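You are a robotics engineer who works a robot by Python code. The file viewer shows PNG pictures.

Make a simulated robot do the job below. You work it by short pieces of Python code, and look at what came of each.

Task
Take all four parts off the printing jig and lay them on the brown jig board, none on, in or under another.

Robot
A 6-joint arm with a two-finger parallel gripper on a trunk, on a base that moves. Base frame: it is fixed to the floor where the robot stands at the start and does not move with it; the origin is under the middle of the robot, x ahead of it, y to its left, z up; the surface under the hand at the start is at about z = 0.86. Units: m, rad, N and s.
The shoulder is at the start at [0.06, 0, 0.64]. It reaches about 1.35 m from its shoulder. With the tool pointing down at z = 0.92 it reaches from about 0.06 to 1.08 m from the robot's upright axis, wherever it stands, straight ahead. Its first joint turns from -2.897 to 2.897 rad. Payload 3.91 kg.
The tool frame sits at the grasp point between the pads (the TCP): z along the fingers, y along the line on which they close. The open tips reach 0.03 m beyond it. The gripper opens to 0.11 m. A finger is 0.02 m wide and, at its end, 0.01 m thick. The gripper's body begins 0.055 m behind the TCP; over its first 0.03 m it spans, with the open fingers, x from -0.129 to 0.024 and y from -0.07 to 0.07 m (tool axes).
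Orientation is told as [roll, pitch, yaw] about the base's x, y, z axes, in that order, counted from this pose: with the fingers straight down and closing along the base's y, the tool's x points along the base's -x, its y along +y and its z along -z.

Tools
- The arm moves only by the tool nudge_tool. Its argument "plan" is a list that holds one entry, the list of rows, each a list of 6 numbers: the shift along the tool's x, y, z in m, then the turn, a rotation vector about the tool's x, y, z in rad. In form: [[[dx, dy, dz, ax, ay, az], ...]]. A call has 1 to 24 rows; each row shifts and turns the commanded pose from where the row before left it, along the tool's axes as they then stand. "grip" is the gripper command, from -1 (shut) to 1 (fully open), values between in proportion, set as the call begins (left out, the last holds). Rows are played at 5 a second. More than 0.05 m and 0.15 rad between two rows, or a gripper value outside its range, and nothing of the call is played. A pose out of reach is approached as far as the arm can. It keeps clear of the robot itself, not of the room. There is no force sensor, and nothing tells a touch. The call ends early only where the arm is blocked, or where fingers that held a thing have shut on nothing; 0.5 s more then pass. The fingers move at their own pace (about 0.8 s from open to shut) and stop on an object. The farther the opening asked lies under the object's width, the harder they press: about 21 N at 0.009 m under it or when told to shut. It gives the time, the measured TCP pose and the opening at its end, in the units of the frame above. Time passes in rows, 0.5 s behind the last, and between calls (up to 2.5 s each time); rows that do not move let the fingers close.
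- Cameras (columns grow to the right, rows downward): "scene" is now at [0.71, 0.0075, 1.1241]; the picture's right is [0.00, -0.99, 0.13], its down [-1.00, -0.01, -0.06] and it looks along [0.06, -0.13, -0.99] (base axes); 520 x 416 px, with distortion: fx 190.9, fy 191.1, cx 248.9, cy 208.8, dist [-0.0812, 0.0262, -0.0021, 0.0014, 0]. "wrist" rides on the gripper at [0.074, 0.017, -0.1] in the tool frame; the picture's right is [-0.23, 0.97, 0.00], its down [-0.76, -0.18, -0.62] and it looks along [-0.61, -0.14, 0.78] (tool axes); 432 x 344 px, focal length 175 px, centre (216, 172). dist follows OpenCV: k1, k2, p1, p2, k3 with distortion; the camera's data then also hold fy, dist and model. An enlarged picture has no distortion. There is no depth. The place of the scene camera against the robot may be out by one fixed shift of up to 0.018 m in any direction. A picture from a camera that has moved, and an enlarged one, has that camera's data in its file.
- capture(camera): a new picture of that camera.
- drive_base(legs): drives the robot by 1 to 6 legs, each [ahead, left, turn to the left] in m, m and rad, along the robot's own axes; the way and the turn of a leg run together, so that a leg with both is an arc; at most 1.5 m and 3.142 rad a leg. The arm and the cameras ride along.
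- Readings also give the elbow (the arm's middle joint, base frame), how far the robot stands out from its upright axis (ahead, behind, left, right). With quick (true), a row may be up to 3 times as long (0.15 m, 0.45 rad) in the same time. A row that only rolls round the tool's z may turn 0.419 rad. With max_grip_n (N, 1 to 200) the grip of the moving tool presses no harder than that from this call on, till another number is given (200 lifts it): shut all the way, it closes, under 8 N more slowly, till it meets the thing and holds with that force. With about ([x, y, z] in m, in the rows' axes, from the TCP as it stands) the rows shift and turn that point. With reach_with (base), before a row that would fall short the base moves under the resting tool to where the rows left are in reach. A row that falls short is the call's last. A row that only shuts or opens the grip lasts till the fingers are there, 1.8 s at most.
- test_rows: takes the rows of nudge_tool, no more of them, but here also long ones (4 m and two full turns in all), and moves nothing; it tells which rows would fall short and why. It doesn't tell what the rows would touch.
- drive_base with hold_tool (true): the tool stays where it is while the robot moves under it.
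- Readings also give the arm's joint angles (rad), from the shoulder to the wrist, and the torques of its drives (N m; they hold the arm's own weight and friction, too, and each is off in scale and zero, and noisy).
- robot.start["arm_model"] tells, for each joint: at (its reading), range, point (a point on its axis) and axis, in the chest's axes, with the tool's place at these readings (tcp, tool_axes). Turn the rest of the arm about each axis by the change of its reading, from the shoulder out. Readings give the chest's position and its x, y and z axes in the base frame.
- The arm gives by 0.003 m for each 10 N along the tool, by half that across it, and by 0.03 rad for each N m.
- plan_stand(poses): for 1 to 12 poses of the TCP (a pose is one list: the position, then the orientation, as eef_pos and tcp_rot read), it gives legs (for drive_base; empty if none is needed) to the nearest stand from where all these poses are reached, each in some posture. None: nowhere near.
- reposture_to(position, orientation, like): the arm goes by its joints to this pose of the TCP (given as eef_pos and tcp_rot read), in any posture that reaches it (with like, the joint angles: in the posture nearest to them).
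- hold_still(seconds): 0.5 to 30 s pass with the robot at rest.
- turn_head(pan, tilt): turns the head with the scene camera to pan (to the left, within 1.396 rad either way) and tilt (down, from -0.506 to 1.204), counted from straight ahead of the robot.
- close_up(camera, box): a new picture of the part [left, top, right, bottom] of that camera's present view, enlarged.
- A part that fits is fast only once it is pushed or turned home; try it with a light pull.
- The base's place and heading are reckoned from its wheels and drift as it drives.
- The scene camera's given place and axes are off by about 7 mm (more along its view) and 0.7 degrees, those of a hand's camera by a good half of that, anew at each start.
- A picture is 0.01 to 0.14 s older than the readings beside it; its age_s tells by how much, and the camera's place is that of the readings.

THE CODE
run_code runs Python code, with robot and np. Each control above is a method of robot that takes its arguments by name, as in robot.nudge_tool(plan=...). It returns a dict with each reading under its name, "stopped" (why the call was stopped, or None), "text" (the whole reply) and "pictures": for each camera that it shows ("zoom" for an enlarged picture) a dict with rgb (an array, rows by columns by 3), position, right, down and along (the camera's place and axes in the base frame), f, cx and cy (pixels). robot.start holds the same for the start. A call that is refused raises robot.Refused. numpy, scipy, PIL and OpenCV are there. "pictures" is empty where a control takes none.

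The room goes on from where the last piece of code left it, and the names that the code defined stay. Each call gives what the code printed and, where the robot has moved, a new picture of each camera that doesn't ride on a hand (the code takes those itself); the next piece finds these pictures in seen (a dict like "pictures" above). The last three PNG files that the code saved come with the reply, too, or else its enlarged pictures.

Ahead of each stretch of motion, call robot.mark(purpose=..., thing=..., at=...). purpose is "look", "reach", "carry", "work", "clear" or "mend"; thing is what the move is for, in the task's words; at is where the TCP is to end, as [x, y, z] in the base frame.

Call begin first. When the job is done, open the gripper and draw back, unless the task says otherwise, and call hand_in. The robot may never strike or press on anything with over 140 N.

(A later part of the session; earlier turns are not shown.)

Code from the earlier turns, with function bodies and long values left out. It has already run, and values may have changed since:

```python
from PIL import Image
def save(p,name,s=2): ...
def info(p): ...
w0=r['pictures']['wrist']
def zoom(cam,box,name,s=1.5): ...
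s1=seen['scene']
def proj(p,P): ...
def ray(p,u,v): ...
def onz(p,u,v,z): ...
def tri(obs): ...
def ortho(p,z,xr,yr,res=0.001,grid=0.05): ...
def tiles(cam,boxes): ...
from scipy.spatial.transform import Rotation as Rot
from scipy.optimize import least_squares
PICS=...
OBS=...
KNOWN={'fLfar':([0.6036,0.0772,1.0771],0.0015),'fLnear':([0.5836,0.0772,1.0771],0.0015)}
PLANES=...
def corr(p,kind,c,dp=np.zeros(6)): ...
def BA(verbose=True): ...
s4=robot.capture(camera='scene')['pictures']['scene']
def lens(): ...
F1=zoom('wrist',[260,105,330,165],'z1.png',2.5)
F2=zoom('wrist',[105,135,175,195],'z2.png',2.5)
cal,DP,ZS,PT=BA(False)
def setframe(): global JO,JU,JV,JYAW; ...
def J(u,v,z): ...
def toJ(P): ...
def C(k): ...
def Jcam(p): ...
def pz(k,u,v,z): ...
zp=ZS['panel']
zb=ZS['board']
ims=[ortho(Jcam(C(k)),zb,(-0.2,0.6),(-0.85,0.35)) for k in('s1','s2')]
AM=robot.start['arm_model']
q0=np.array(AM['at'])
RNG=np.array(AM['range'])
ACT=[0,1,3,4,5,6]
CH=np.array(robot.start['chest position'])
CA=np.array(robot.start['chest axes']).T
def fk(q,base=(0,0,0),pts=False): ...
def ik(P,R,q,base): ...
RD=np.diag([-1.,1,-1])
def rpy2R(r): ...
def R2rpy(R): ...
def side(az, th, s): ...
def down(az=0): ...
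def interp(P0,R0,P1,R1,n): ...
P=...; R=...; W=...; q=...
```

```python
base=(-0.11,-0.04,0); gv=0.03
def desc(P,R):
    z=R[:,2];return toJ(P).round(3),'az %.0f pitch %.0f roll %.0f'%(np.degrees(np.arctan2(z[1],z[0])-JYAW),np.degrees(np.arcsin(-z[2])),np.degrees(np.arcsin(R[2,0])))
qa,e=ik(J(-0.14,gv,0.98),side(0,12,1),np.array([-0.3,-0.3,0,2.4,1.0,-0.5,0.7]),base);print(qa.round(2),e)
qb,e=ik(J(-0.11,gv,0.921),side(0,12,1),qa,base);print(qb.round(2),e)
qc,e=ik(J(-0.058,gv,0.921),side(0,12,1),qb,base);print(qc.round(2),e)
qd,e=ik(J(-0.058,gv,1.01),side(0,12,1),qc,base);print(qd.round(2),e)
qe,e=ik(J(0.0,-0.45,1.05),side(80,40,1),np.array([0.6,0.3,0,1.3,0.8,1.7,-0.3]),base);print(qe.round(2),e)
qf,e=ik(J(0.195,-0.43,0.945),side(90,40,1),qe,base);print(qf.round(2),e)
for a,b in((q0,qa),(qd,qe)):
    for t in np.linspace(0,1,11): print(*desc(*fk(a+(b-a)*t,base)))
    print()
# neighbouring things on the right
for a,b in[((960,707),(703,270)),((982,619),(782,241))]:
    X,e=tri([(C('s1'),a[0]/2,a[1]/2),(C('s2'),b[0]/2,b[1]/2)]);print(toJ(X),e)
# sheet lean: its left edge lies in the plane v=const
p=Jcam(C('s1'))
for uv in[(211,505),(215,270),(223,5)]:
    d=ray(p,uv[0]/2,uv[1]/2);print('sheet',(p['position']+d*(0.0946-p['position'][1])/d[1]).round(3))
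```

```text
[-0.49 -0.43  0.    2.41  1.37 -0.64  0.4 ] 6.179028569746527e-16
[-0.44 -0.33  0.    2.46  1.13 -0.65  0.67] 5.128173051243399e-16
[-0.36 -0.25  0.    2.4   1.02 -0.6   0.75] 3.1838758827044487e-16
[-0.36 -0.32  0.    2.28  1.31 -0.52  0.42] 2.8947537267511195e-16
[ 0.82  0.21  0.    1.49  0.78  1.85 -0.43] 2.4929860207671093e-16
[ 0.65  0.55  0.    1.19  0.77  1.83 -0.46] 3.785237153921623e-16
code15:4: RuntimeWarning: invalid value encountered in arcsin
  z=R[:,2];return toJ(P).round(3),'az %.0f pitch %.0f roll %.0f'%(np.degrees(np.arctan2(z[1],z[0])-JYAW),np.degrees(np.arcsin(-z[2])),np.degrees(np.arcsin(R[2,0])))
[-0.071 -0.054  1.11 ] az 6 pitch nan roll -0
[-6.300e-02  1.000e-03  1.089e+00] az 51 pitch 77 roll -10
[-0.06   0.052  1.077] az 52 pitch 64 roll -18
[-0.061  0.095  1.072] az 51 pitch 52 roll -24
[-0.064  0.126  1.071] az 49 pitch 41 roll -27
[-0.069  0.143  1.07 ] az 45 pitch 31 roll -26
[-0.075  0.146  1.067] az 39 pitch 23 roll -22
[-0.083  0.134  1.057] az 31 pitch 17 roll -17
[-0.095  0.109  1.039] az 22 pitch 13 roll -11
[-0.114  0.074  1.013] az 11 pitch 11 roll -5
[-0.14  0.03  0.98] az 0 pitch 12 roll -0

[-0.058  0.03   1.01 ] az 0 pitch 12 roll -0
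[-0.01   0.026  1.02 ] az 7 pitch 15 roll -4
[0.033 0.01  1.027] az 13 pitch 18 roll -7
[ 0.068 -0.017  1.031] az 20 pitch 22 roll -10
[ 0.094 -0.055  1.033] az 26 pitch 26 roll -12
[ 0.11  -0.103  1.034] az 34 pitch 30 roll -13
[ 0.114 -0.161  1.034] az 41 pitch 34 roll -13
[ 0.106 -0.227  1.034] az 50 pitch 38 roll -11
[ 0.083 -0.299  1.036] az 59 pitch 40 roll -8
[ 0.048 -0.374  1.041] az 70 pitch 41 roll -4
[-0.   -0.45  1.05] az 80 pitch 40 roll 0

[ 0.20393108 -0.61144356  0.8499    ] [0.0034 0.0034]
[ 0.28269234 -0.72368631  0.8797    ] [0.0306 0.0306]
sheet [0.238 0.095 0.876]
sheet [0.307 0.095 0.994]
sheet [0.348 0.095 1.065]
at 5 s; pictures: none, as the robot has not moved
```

```python
robot.mark(purpose='reach',thing='blue panel on the printing jig',at=J(-0.058,gv,0.921).round(4).tolist())
r=robot.drive_base(legs=[[-0.11,-0.04,0]]); print(r['text'])
def state(r):
    global CH,CA,q,P,R,last
    last=r;CH=np.array(r['chest position']);CA=np.array(r['chest axes']).T;q=np.array(r['joint angles']);P=np.array(r['eef_pos']);R=rpy2R(r['tcp_rot'])
state(r); print(fk(q)[0]-P)
def rows_of(poses,P0,R0):
    rows=[]
    for P1,R1 in poses:
        rows.append(np.r_[R0.T@(P1-P0),Rot.from_matrix(R0.T@R1).as_rotvec()].tolist());P0,R0=P1,R1
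    return rows
def ikpos(P,qq):
    qq=qq.copy()
    def f(x): qq[[0,1,3]]=x;return fk(qq)[0]-P
    qq[[0,1,3]]=least_squares(f,qq[[0,1,3]].copy(),method='lm').x;return qq
def orth(R): return Rot.from_matrix(R).as_matrix()
Pa=J(-0.135,gv,0.945); qa,e=ik(Pa,side(0,12,1),np.array([-0.3,-0.3,0,2.4,1.0,-0.5,0.7]),(0,0,0));print(qa.round(3))
N=21;poses=[];qs=[]
for k in range(1,N+1):
    t=k/N;qq=q+(qa-q)*t;qq[4]=q[4]+(qa[4]-q[4])*t**1.3;qq[6]=(q[4]+q[6])*(1-t)+(qa[4]+qa[6])*t-qq[4]
    qq=ikpos(P+(Pa-P)*t,qq);qs.append(qq);p_,r_=fk(qq);poses.append((p_,orth(r_)))
rows=rows_of(poses,P,R)
for qq,po,ro in zip(qs,poses,rows): print(qq[ACT].round(2),*desc(*po),np.linalg.norm(ro[3:]).round(3))
print(robot.test_rows(plan=[rows])['text'])
```

```text
clock: 7.0
eef_pos: [0.4806, -0.0184, 1.1077]
tcp_rot: [0.001, 0.002, -0.001]
grip_width: 0.1102
joint angles: [-0.042, -0.098, 0.0, 1.607, 0.0, 1.632, 0.042]
joint torques: [0.41, -20.79, -0.25, -21.53, 0.04, -0.47, 0.27]
elbow: [-0.0651, -0.0422, 1.235]
robot x, y, heading: [-0.1101, -0.0367, -0.002]
stands out: [0.703, 0.305, 0.305, 0.305]
chest position: [-0.0521, -0.0403, 0.6394]
chest axes: [[1.0, -0.0024, -0.0024], [0.0024, 1.0, -0.0001], [0.0024, 0.0, 1.0]]
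head pan, tilt: [0.07, 0.539]
[-0.00338255 -0.00093664  0.00196567]
[-0.477 -0.39   0.     2.454  1.251 -0.652  0.546]
[-0.04 -0.13  1.66  0.02  1.52  0.1 ] [-0.074 -0.051  1.1  ] az 26 pitch 85 roll -5 0.113
[-0.04 -0.17  1.71  0.06  1.41  0.15] [-0.077 -0.047  1.092] az 29 pitch 79 roll -10 0.114
[-0.03 -0.2   1.77  0.1   1.31  0.19] [-0.08  -0.043  1.084] az 30 pitch 73 roll -14 0.114
[-0.03 -0.24  1.82  0.14  1.2   0.23] [-0.083 -0.038  1.077] az 31 pitch 68 roll -18 0.115
[-0.02 -0.27  1.88  0.19  1.09  0.27] [-0.086 -0.034  1.069] az 31 pitch 62 roll -21 0.115
[-0.02 -0.3   1.93  0.25  0.98  0.3 ] [-0.089 -0.03   1.061] az 31 pitch 57 roll -23 0.115
[-0.02 -0.33  1.99  0.3   0.87  0.33] [-0.092 -0.026  1.053] az 31 pitch 52 roll -25 0.115
[-0.02 -0.36  2.04  0.36  0.76  0.35] [-0.095 -0.022  1.046] az 30 pitch 47 roll -26 0.114
[-0.03 -0.38  2.1   0.42  0.65  0.38] [-0.098 -0.018  1.038] az 29 pitch 42 roll -26 0.112
[-0.04 -0.4   2.15  0.48  0.54  0.4 ] [-0.101 -0.014  1.03 ] az 28 pitch 37 roll -25 0.11
[-0.05 -0.42  2.2   0.54  0.44  0.42] [-0.104 -0.01   1.022] az 27 pitch 33 roll -24 0.107
[-0.08 -0.44  2.25  0.6   0.33  0.44] [-0.107 -0.006  1.015] az 25 pitch 29 roll -22 0.104
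[-0.11 -0.45  2.29  0.67  0.22  0.46] [-0.111 -0.002  1.007] az 23 pitch 25 roll -20 0.101
[-0.14 -0.45  2.33  0.74  0.11  0.47] [-0.114  0.002  0.999] az 21 pitch 22 roll -18 0.098
[-0.18 -0.46  2.36  0.81  0.    0.49] [-0.117  0.006  0.991] az 19 pitch 19 roll -15 0.094
[-0.22 -0.46  2.39  0.88 -0.11  0.5 ] [-0.12   0.01   0.984] az 17 pitch 17 roll -12 0.09
[-0.27 -0.45  2.41  0.95 -0.22  0.51] [-0.123  0.014  0.976] az 14 pitch 15 roll -9 0.087
[-0.32 -0.44  2.43  1.02 -0.33  0.52] [-0.126  0.018  0.968] az 11 pitch 13 roll -7 0.084
[-0.37 -0.43  2.44  1.1  -0.43  0.53] [-0.129  0.022  0.96 ] az 7 pitch 13 roll -4 0.082
[-0.42 -0.41  2.45  1.17 -0.54  0.54] [-0.132  0.026  0.953] az 4 pitch 12 roll -2 0.081
[-0.48 -0.39  2.45  1.25 -0.65  0.55] [-0.135  0.03   0.945] az -0 pitch 12 roll -0 0.082
every row is in reach
at 7 s; pictures: scene
```

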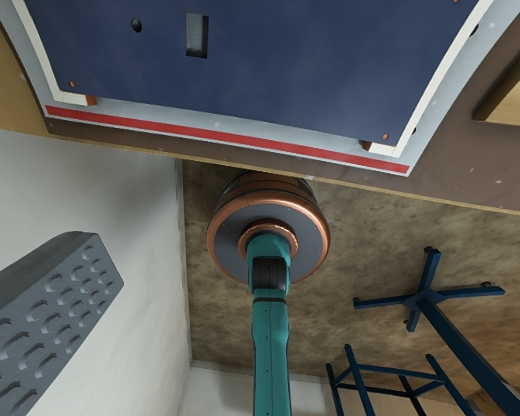

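```python
s5=seen['scene']
G1=zoom('scene',[30,0,230,160],'z1.png',2)
G2=zoom('scene',[270,0,520,200],'z2.png',2)
w5=robot.capture(camera='wrist')['pictures']['wrist']; save(w5,'w.png',2.5)
```

```text
at 7 s; pictures: z1.png, z2.png, w.png
```

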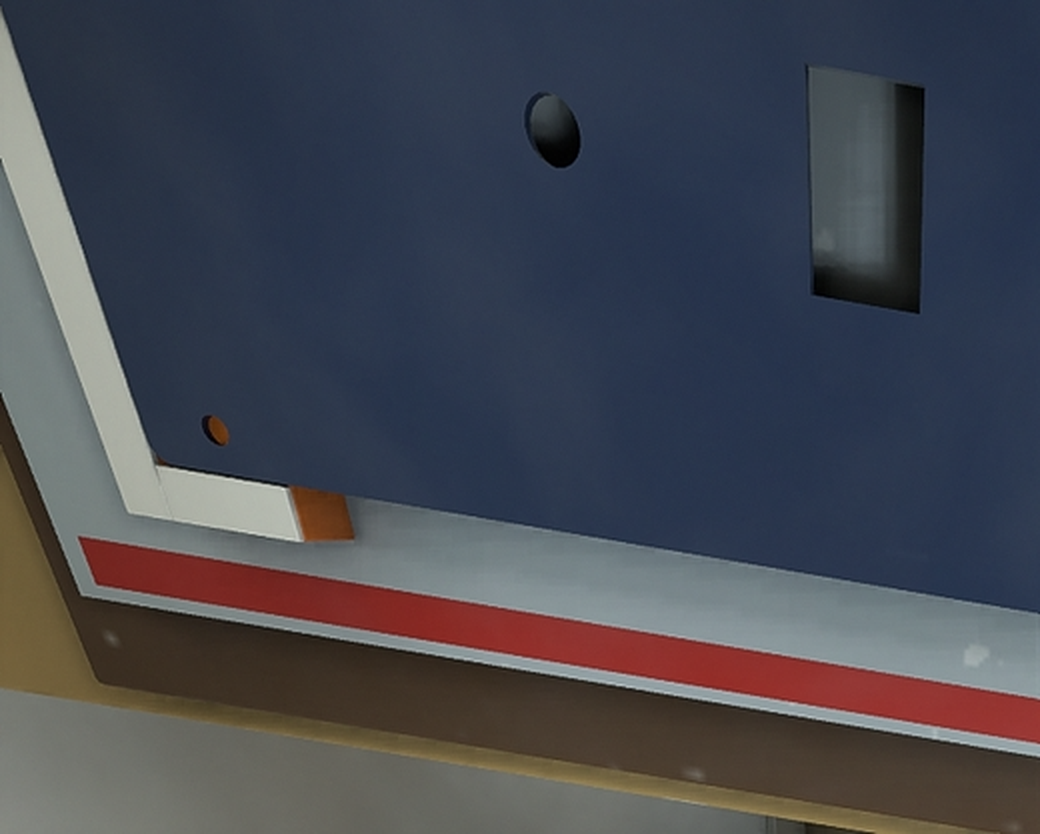

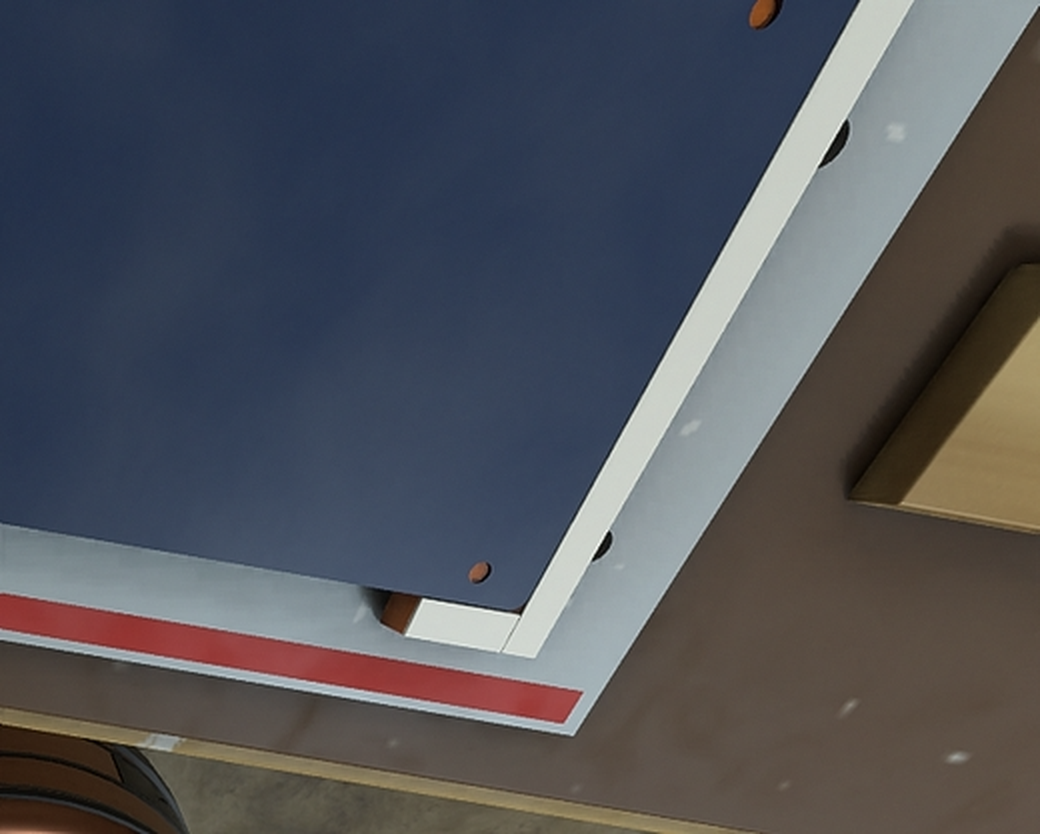

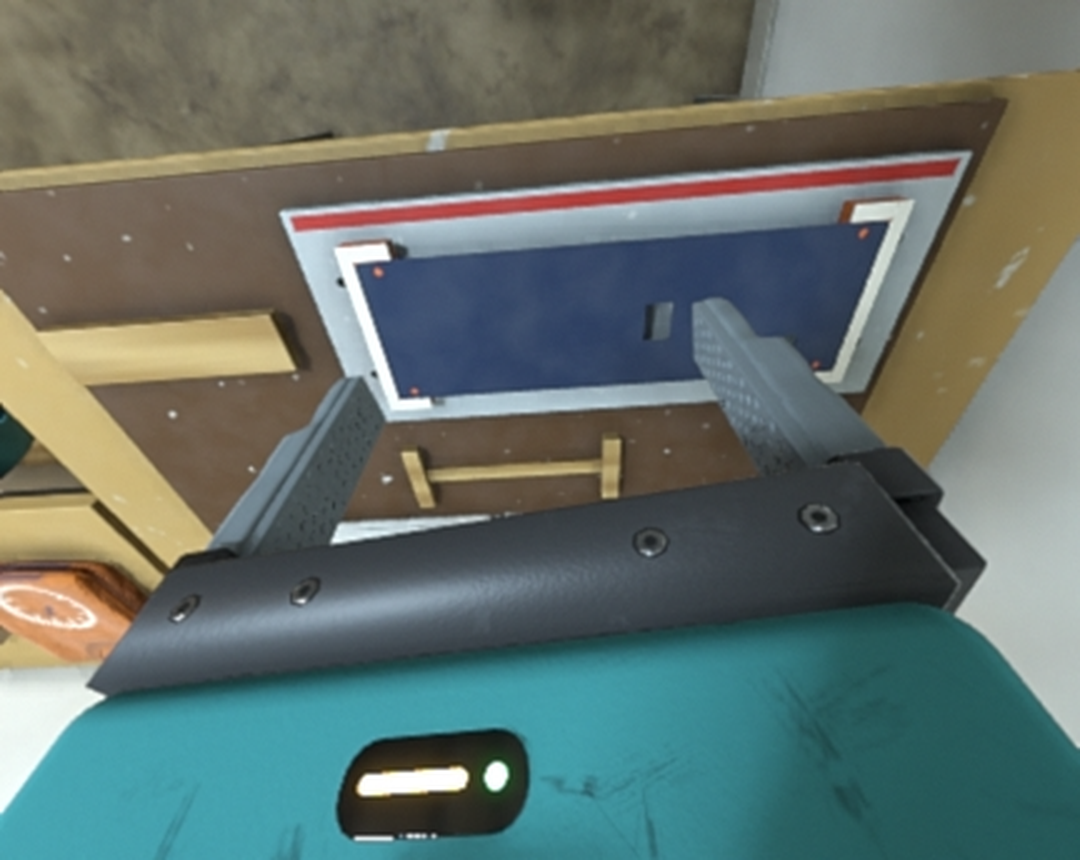

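```python
N=20;poses=[]
for k in range(1,N+1):
    t=k/N;qq=q+(qa-q)*t;qq[4]=q[4]+(qa[4]-q[4])*t**1.3;qq[6]=(q[4]+q[6])*(1-t)+(qa[4]+qa[6])*t-qq[4]
    qq=ikpos(P+(Pa-P)*t,qq);p_,r_=fk(qq);poses.append((p_,orth(r_)))
rows=rows_of(poses,P,R); t_=robot.test_rows(plan=[rows])['text']; print(t_)
G=lambda w:2*w/0.11-1
if t_.startswith('every row'):
    r=robot.nudge_tool(plan=[rows],grip=G(0.038)); print(r['text']); state(r); print(*desc(P,R))
    w6=robot.capture(camera='wrist')['pictures']['wrist']; save(w6,'w.png',2.5)
    s6=robot.capture(camera='scene')['pictures']['scene']; save(s6,'s.png',2); info(s6)
```

```text
every row is in reach
clock: 11.6
eef_pos: [0.4294, 0.0755, 0.9468]
tcp_rot: [1.365, -0.001, -1.727]
grip_width: 0.0378
joint angles: [-0.48, -0.396, 0.0, 2.454, 1.257, -0.656, 0.536]
joint torques: [0.22, -2.15, -0.61, -21.65, -1.04, -0.86, 0.27]
elbow: [-0.2158, -0.125, 1.2019]
joints allow a turn about the tool's z of: [2.443, -3.491]
robot x, y, heading: [-0.1101, -0.0367, -0.002]
stands out: [0.579, 0.305, 0.305, 0.305]
chest position: [-0.0521, -0.0401, 0.6398]
chest axes: [[1.0, -0.0024, -0.001], [0.0024, 1.0, 0.0001], [0.001, -0.0001, 1.0]]
head pan, tilt: [0.07, 0.539]
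[-0.136  0.03   0.947] az -0 pitch 12 roll -0
{'position': array([0.4072, 0.0313, 0.9581]), 'right': array([-0.1348,  0.0187, -0.9907]), 'down': array([-0.368 ,  0.9274,  0.0676]), 'along': array([ 0.92  ,  0.3737, -0.1182]), 'f': 190.9, 'cx': 248.9, 'cy': 208.8, 'fy': 191.1, 'dist': array([-0.0812,  0.0262, -0.0021,  0.0014,  0.    ]), 'model': 'radial', 'age_s': 0.091}
at 12 s; pictures: scene, w.png, s.png
```

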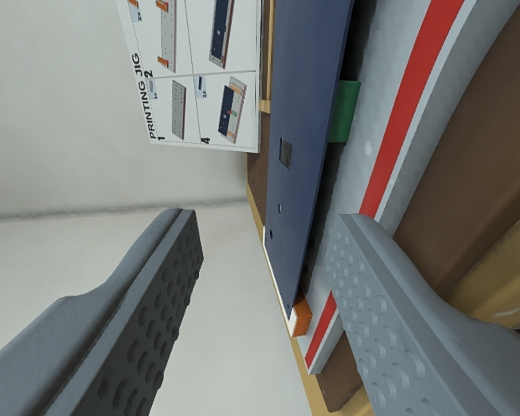

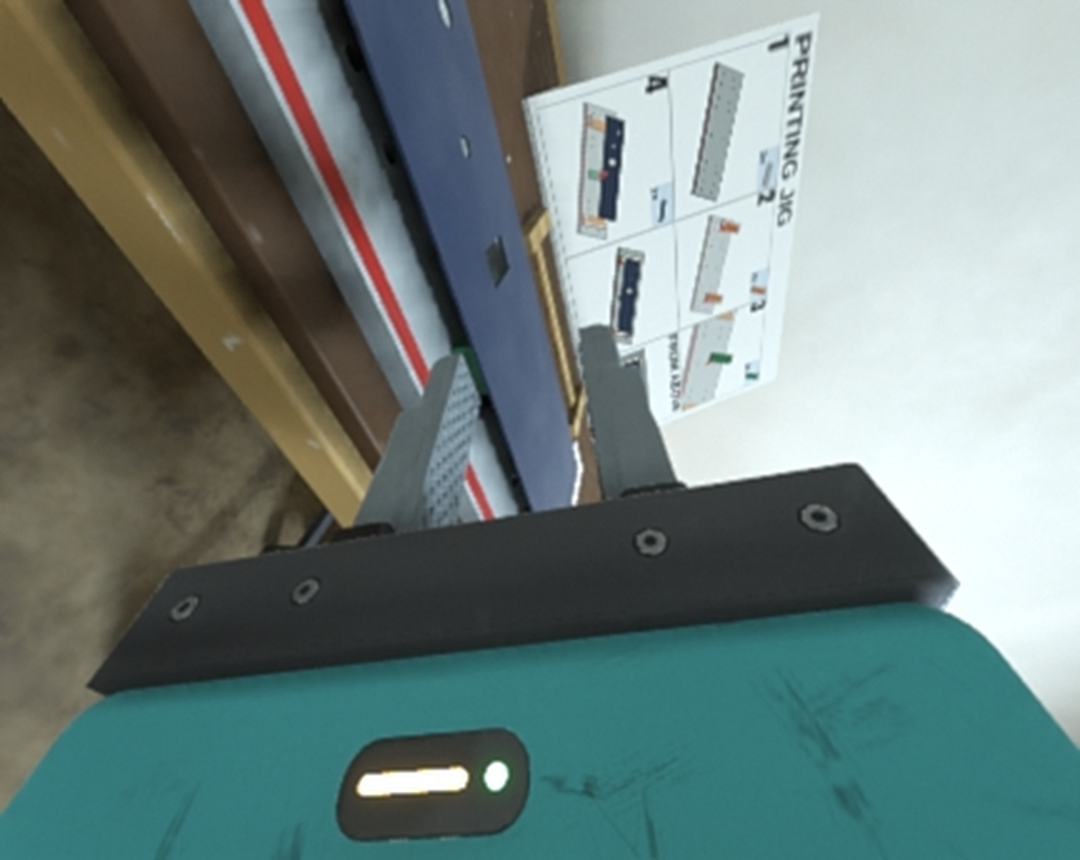

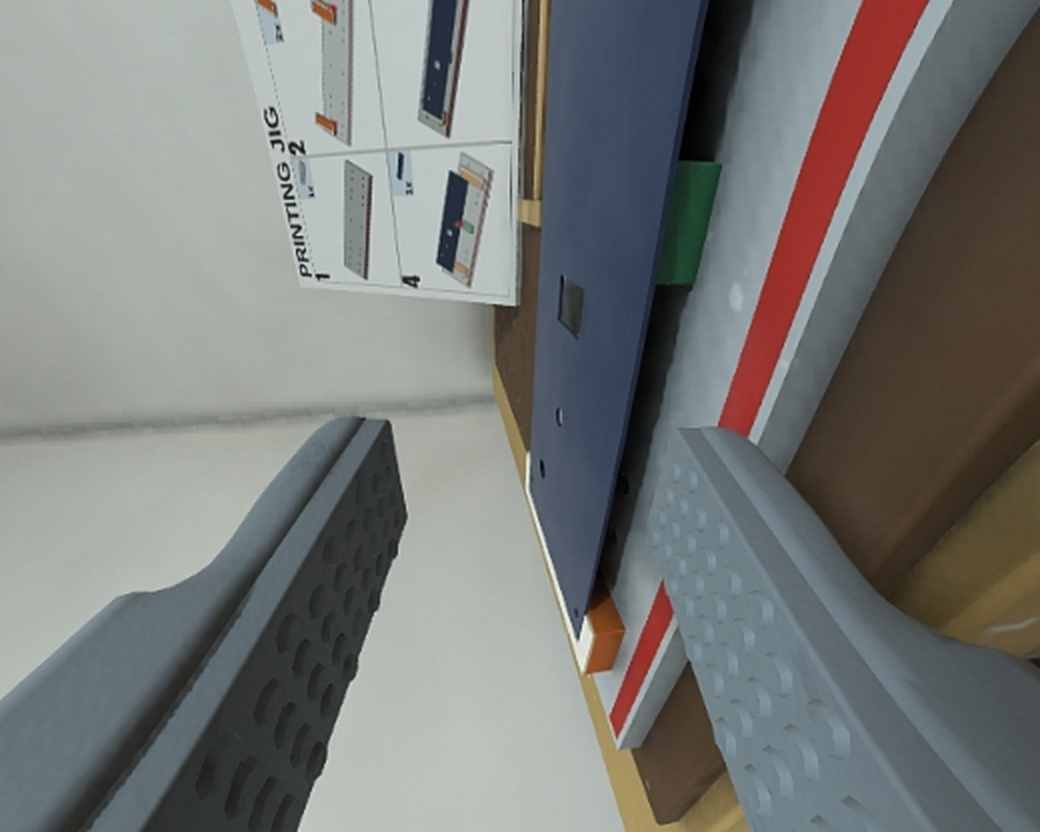

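```python
H1=zoom('scene',[240,70,420,230],'z1.png',2)
H2=zoom('scene',[160,195,390,390],'z2.png',2)
H3=zoom('wrist',[120,0,310,170],'z3.png',2.5)
```

```text
at 12 s; pictures: z1.png, z2.png, z3.png
```

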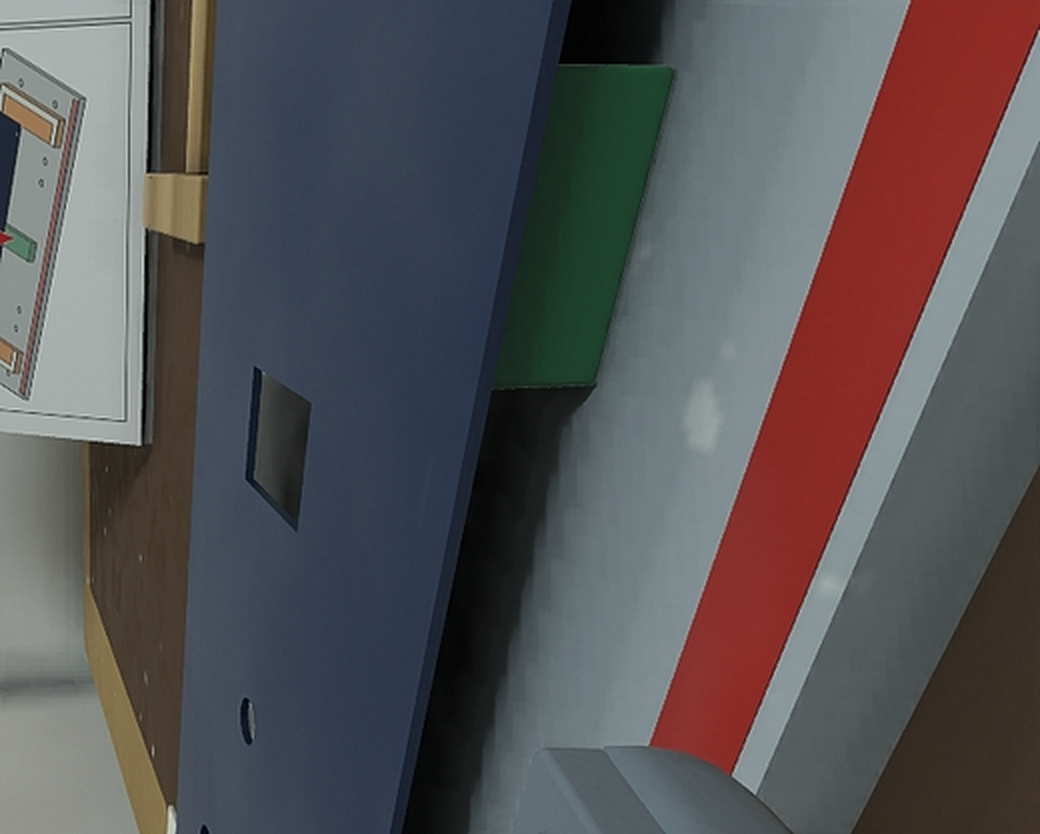

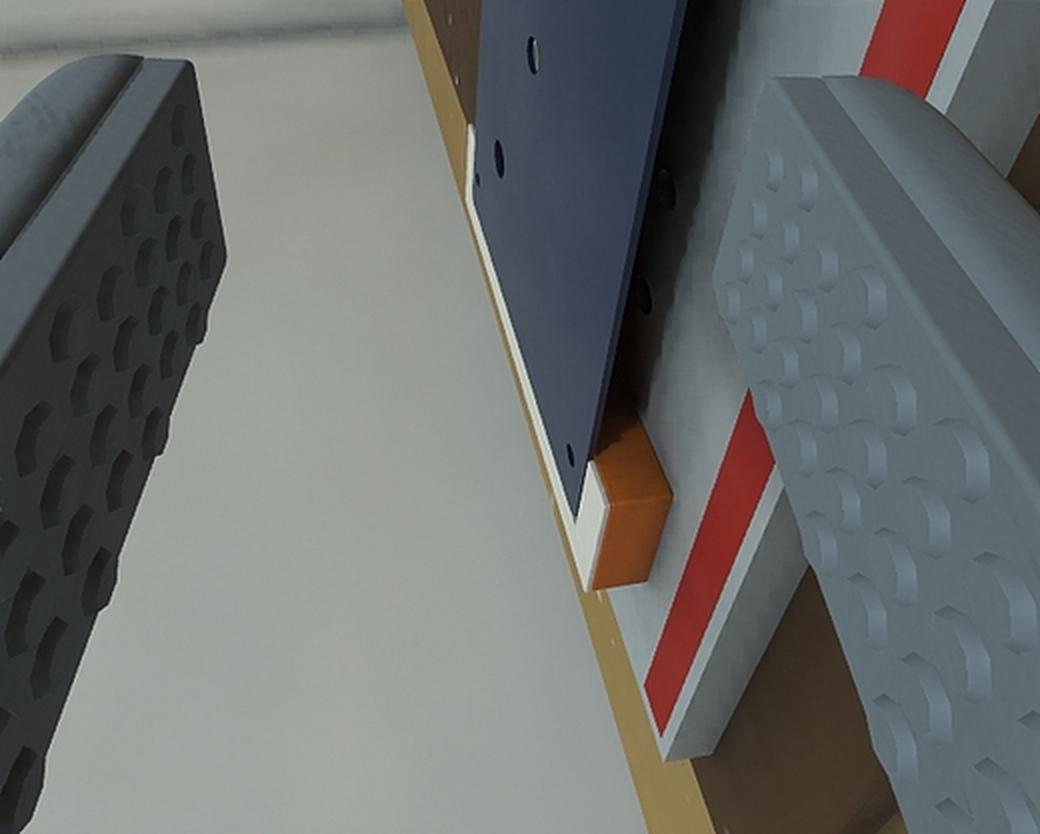

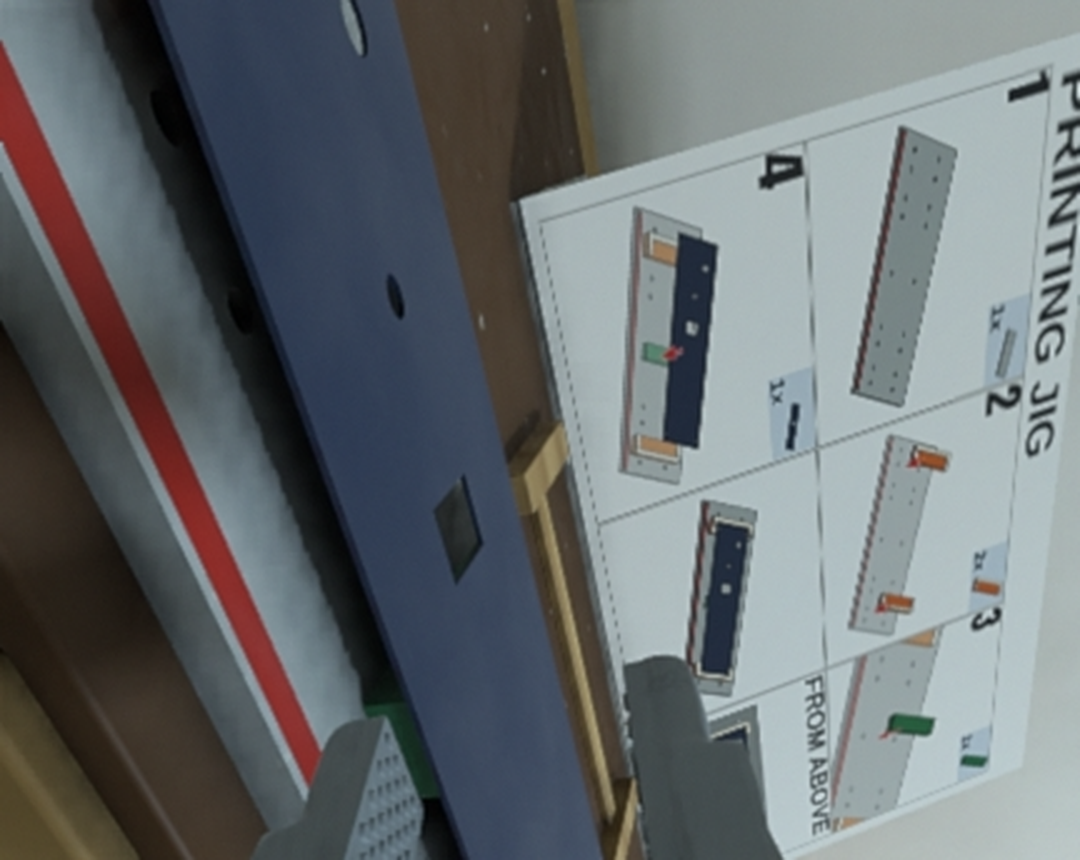

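```python
OLD={'p0','p1','p2','p3','p4','w0','w0b'}
PICS.update({'G1':(G1,2,'s','p5'),'G2':(G2,2,'s','p5'),'w5':(w5,2.5,'w','w5'),'H1':(H1,2,'s','p6'),'H2':(H2,2,'s','p6'),'H3':(H3,2.5,'w','w6'),'s6':(s6,2,'s','p6'),'w6':(w6,2.5,'w','w6')})
def add(k,d):
    for n,uv in d.items(): OBS.setdefault(n,{})[k]=uv
add('G1',{'hNL':(215,430),'small':(552,130),'cFL':(805,63),'cFR':(925,87),'cNL':(811,294),'cNR':(920,314),'bNL':(80,595),'nLNo':(128,513),'nLNi':(302,541),'sp':(976,656)})
add('G2',{'hNR':(481,572),'hFR':(766,11),'nRNo':(535,657),'nRNi':(405,636),'bNR':(574,736),'kNL':(902,503)})
add('w5',{'hNL':(863,233),'hNR':(378,272),'hFR':(415,391),'hFL':(816,365),'bNL':(970,153),'bNR':(279,213),'sp':(631,214),'sd':(172,414),'sj':(387,479)})
add('A1',{'bNL':(229,764),'nLNo':(290,749),'nLNi':(399,767)}); add('B1',{'sp':(177,24)})
add('H1',{'cFR':(254,366),'cFL':(245,480),'cNR':(311,403),'cNL':(297,532),'small':(247,721),'sp':(702,416),'shL':(141,445)})
add('H2',{'small':(533,55),'big':(499,158),'hNL':(570,455),'nLNi':(607,503),'nLNo':(588,591),'bNL':(665,762),'f6a':(193,60),'f6b':(228,260),'f6c':(768,76),'f6d':(712,280)})
add('H3',{'cFL':(466,475),'cFR':(484,546),'cNL':(434,513),'cNR':(456,584),'small':(396,297),'shL':(520,202),'f6b':(624,665),'f6d':(386,716)})
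for n,(x,y) in {'f6a':(-1,1),'f6b':(1,1),'f6c':(-1,-1),'f6d':(1,-1)}.items(): KNOWN[n]=(P+R@np.array([0.01*x,0.0189*y,0.03]),0.0007)
PLANES['base']+=['bNL','sp']; PLANES['nest']+=['nLNo','nLNi']
def BA(verbose=False):
    global DR
    names=list(OBS); poses=sorted({v[3] for v in PICS.values()}); pl=list(PLANES)
    X0=[tri([(corr(PICS[k][0],PICS[k][2],cal),u/PICS[k][1],v/PICS[k][1]) for k,(u,v) in OBS[n].items()])[0] if n not in KNOWN else KNOWN[n][0] for n in names]
    x0=np.concatenate([cal[:15],np.zeros(3),np.zeros(6*len(poses)),np.full(len(pl),0.89),np.ravel(X0)]); a=18+6*len(poses)
    unpack=lambda x:(x[:18],x[18:a].reshape(-1,6),x[a:a+len(pl)],x[a+len(pl):].reshape(-1,3))
    by={k:[(i,n) for i,n in enumerate(names) if k in OBS[n]] for k in PICS}
    def res(x,lab=False):
        c,dp,zs,X=unpack(x); r=[];L=[]; kn=np.array([n in KNOWN for n in names])
        Xo=np.where(kn[:,None],X,X@Rot.from_euler('z',c[17]).as_matrix().T+[c[15],c[16],0])
        for k,v in PICS.items():
            if not by[k]: continue
            ii=[i for i,n in by[k]]; uv=np.array([OBS[n][k] for i,n in by[k]])/v[1]
            e=(proj(corr(v[0],v[2],c,dp[poses.index(v[3])]),(Xo if v[3] in OLD else X)[ii])-uv)/np.where(kn[ii],1.5,0.6)[:,None]
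            r+=list(e.ravel()); L+=[(n,k) for i,n in by[k] for _ in(0,1)]
        for i,n in enumerate(names):
            if n in KNOWN: r+=list((X[i]-KNOWN[n][0])/KNOWN[n][1]); L+=[(n,'known')]*3
        for j,g in enumerate(pl):
            for n in PLANES[g]: r.append((X[names.index(n),2]-zs[j])/0.0003); L.append((n,'plane'))
        r+=list(c/np.array([.004,.004,.007,.008,.008,.008,.008,.008,.008,.0025,.0025,.004,.005,.005,.005,.005,.005,.005]))
        r+=list((dp/np.array([.0004]*3+[.0015]*3)).ravel())
        return (np.array(r),L) if lab else np.array(r)
    sol=least_squares(res,x0,x_scale=0.01,loss='soft_l1',f_scale=2,max_nfev=40); c,dp,zs,X=unpack(sol.x)
    sd=np.sqrt(np.diag(np.linalg.inv(sol.jac.T@sol.jac))); cs,_,zsd,Xs=unpack(sd); r,L=res(sol.x,True)
    print('rms',np.sqrt(np.mean(r**2)),'bad',[(L[i],round(r[i],1)) for i in range(len(L)) if abs(r[i])>2.5])
    print('c',c.round(4),'\nsd',cs.round(4)); print({k:float(v) for k,v in zip(pl,zs.round(4))},zsd.round(4))
    for k,d in zip(poses,dp): print(k,d.round(4))
    return c,dict(zip(poses,dp)),dict(zip(pl,zs)),dict(zip(names,X))
np.set_printoptions(suppress=True,linewidth=150)
cal,DP,ZS,PT=BA(); lens(); setframe()
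```

```text
rms 0.4740953702161011 bad []
c [-0.0065  0.0059  0.0062  0.0026  0.0008  0.0079 -0.0017  0.0017 -0.0134  0.003  -0.0001  0.0015  0.0017  0.0015  0.0019  0.0006 -0.0003  0.0015] 
sd [0.0005 0.0005 0.0004 0.0013 0.0012 0.0011 0.0005 0.0005 0.0006 0.0005 0.0005 0.0007 0.0017 0.0016 0.0014 0.0006 0.0009 0.0015]
{'panel': 0.8996, 'base': 0.884, 'nest': 0.8992, 'board': 0.8719, 'block': 0.8858, 'H': 0.8836} [0.0005 0.0005 0.0005 0.0006 0.0007 0.0009]
p0 [-0.     -0.0001  0.0003  0.      0.0002 -0.0002]
p1 [-0.0001 -0.     -0.0002  0.0001  0.0003  0.0001]
p2 [-0.      0.0001  0.     -0.0001  0.0001 -0.0004]
p3 [-0.     -0.0002 -0.      0.0001 -0.0006  0.0008]
p4 [ 0.0001  0.     -0.     -0.0001 -0.0003  0.0003]
p5 [ 0.0001  0.     -0.0004  0.0004 -0.0005 -0.0003]
p6 [-0.      0.0001  0.0003  0.0008  0.0005  0.0003]
w0 [ 0.0001 -0.     -0.0001 -0.0002  0.0009 -0.0003]
w0b [-0.0003  0.0001 -0.0002 -0.0007  0.0002  0.0001]
w5 [-0.      0.0004  0.0003  0.0027 -0.0005  0.0005]
w6 [-0.0002 -0.0002 -0.0004  0.0003  0.0009 -0.0006]
hFL hNL 0.0997
hFR hNR 0.0994
hFL hFR 0.3289
nRFo nRNo 0.1348
nRFo nRFi 0.0357
bFL bFR 0.4487
bFR bNR 0.1791
cFL cFR 0.0199
cFL cNL 0.0297
frame [0.55857436 0.02418915 0.        ] -0.15762869607171356
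at 12 s; pictures: none, as the robot has not moved
```

```python
def onpl(p,u,v,ax,val):
    p=Jcam(p);d=ray(p,u,v);return (p['position']+d*(val-p['position'][ax])/d[ax]).round(4)
zp,zb,zj=ZS['panel'],ZS['board'],ZS['base']
e=pz('H1',477,390,zp);print('panel edge top',e,'bottom',onpl(C('H1'),493/2,390/2,0,e[0]))
print('green',pz('H1',675,68,zj),pz('H1',596,384,zj))
e=pz('H1',757,795,zj);print('base edge',e,onpl(C('H1'),900/2,745/2,0,e[0]))
e=toJ(PT['nLNi']);print('nest',e,onpl(C('H2'),672/2,495/2,0,e[0]))
print('board edge',pz('s6',960,460,zb),pz('w6',200,190,zb))
# table's front top edge from two views
for z in(0.858,0.86,0.862,0.864):print(z,pz('w6',150,215,z),pz('G1',500,757,z),pz('G2',300,772,z),pz('w5',600,112,z))
# gripper rail ends in the tool's axes
p=C('w6')
for uv in[(172,571),(858,463),(88,686),(958,583)]:
    d=R.T@ray(p,uv[0]/2.5,uv[1]/2.5);o=R.T@(p['position']-P);print(uv,(o+d*(0.024-o[0])/d[0]).round(4),(o+d*(0.02-o[0])/d[0]).round(4))
im=Image.fromarray(H1['rgb']).crop((200,150,320,240)).resize((960,720),Image.BICUBIC);im.point(lambda x:min(255,x*2)).save('z.png')
```

```text
panel edge top [-0.0579  0.0129  0.8996] bottom [-0.0579  0.0129  0.8979]
green [-0.0536 -0.014   0.884 ] [-0.0539  0.0136  0.884 ]
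base edge [-0.0903  0.0413  0.884 ] [-0.0903  0.0372  0.8718]
nest [-0.067676    0.15322763  0.89901431] [-0.0677  0.1539  0.8847]
board edge [-0.1147  0.0287  0.8719] [-0.121   0.1017  0.8719]
0.858 [-0.127   0.0997  0.858 ] [-0.1205  0.1492  0.858 ] [-0.1238 -0.1644  0.858 ] [-0.1269 -0.0065  0.858 ]
0.86 [-0.1286  0.0997  0.86  ] [-0.1198  0.1477  0.86  ] [-0.1231 -0.1633  0.86  ] [-0.127  -0.0067  0.86  ]
0.862 [-0.1301  0.0998  0.862 ] [-0.1192  0.1463  0.862 ] [-0.1224 -0.1623  0.862 ] [-0.1271 -0.0069  0.862 ]
0.864 [-0.1317  0.0998  0.864 ] [-0.1185  0.1449  0.864 ] [-0.1217 -0.1612  0.864 ] [-0.1272 -0.0071  0.864 ]
(172, 571) [ 0.024  -0.0533 -0.0564] [ 0.02   -0.0595 -0.0529]
(858, 463) [ 0.024   0.0545 -0.0558] [ 0.02    0.0572 -0.0523]
(88, 686) [ 0.024  -0.0529 -0.0744] [ 0.02   -0.059  -0.0723]
(958, 583) [ 0.024   0.0545 -0.0739] [ 0.02    0.0571 -0.0718]
at 12 s; pictures: z.png
```

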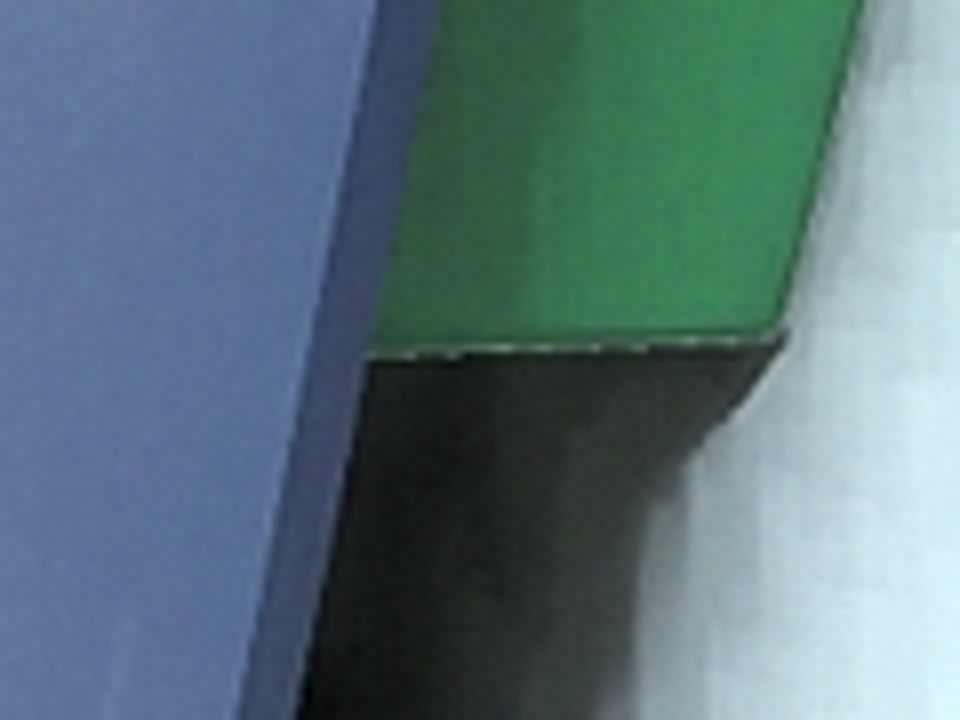

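```python
def go(poses,**kw):
    rows=rows_of(poses,P,R); r=robot.nudge_tool(plan=[rows],**kw); state(r)
    print('t',r['clock'],'stopped',r['stopped'],toJ(P).round(4),'err',(toJ(P)-toJ(poses[-1][0])).round(4),Rot.from_matrix(R@poses[-1][1].T).as_rotvec().round(4),'w',r['grip_width'],'\n q',r['joint angles'],'tq',r['joint torques'])
    return r
def line(P1,R1,n,P0=None,R0=None): return interp(P if P0 is None else P0,R if R0 is None else R0,P1,R1,n)
Rp=side(0,12,1)
tcp_for_tip=lambda T,Rr,w:T+Rr@np.array([0,w/2,-0.03])
P1=tcp_for_tip(J(-0.064,gv,0.8955),Rp,0.0378)
r=go(line(P1,Rp,5))
print('tip',toJ(P+R@np.array([0,-0.0189,0.03])))
I1=zoom('scene',[270,140,440,300],'z1.png',2); I2=zoom('wrist',[130,100,250,200],'z2.png',2.5)
```

```text
t 12.9 stopped None [-0.0897  0.0293  0.9188] err [-0.0003 -0.0007 -0.0014] [-0.0052 -0.0008  0.0024] w 0.0372 
 q [-0.401, -0.295, 0.0, 2.442, 1.072, -0.628, 0.716] tq [1.99, -5.37, -0.44, -19.74, -0.26, -1.12, 0.07]
tip [-0.06422926  0.02923391  0.89411776]
at 13 s; pictures: scene, z1.png, z2.png
```

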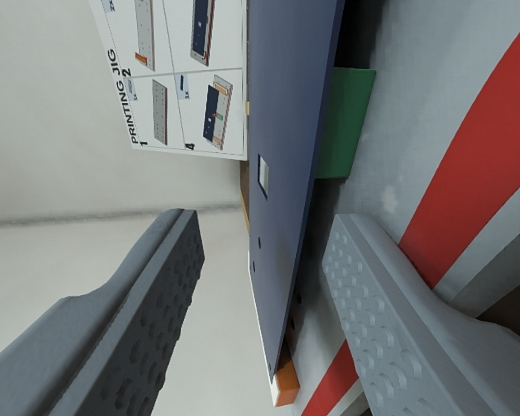

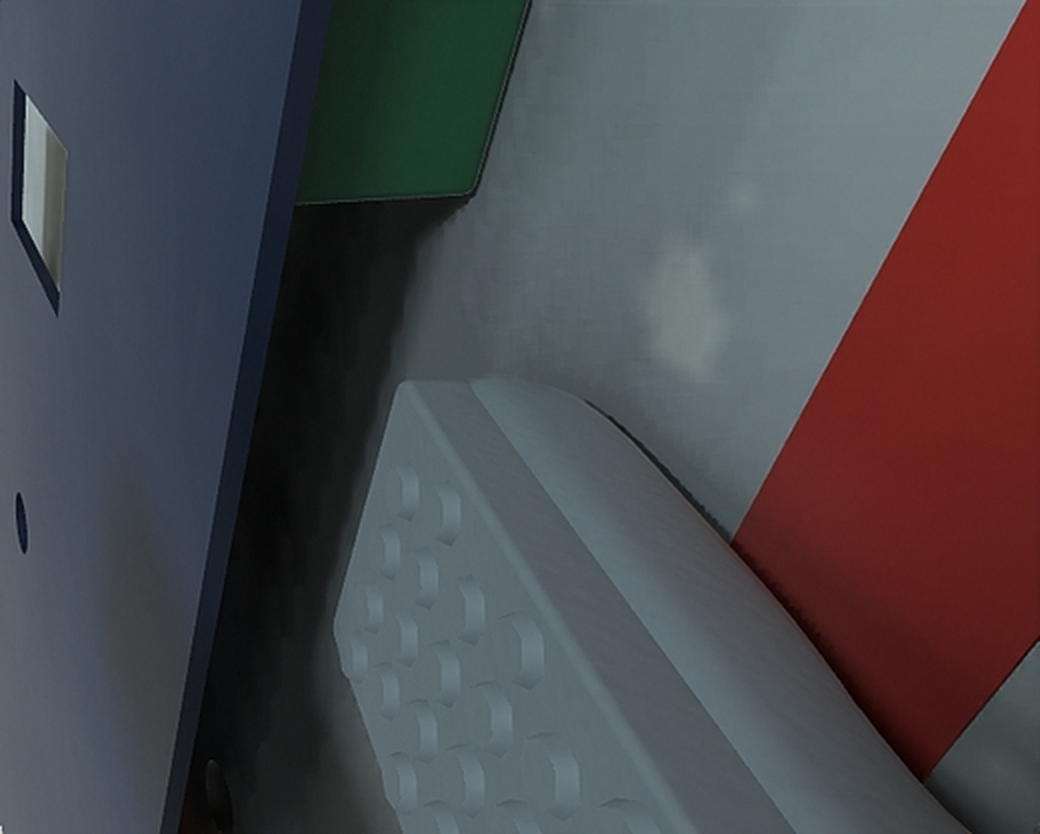

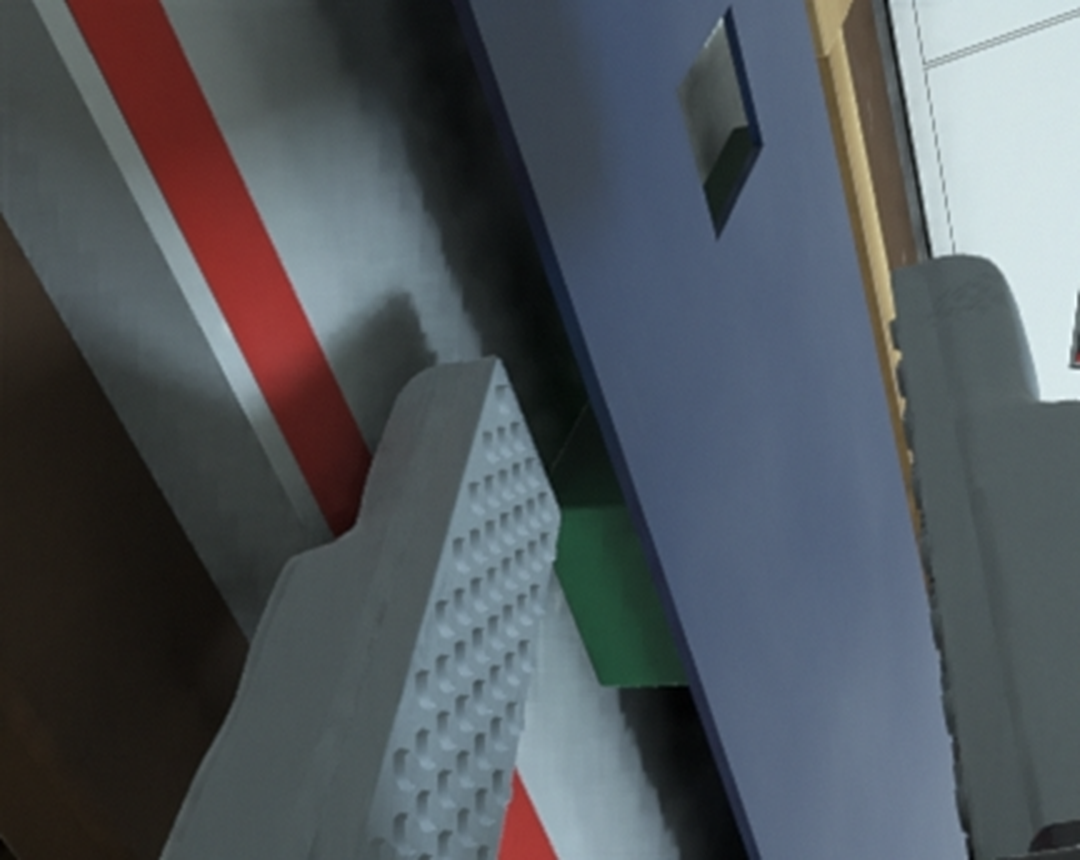

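```python
print(onpl(corr(I1,'s',cal),262/2,380/2,0,-0.0579))
P1=tcp_for_tip(J(-0.026,0.029,0.8956),Rp,0.0375)
r=go(line(P1,Rp,6))
print('tip',toJ(P+R@np.array([0,-r['grip_width']/2,0.03])))
def look(z=None):
    global W,S
    W=robot.capture(camera='wrist')['pictures']['wrist']; save(W,'w.png',2.5)
    S=robot.capture(camera='scene')['pictures']['scene']; save(S,'s.png',2)
look(); I2=zoom('wrist',[130,100,280,220],'z2.png',2.5)
```

```text
[-0.0579  0.0236  0.8978]
t 14.6 stopped None [-0.0508  0.0301  0.9191] err [ 0.0006  0.0011 -0.0011] [0.0043 0.0017 0.0024] w 0.0387 
 q [-0.347, -0.236, 0.0, 2.389, 1.004, -0.588, 0.771] tq [1.13, -12.74, -0.69, -22.78, -0.78, -1.84, 0.22]
tip [-0.02556867  0.03026706  0.89387609]
at 15 s; pictures: scene, w.png, s.png, z2.png
```

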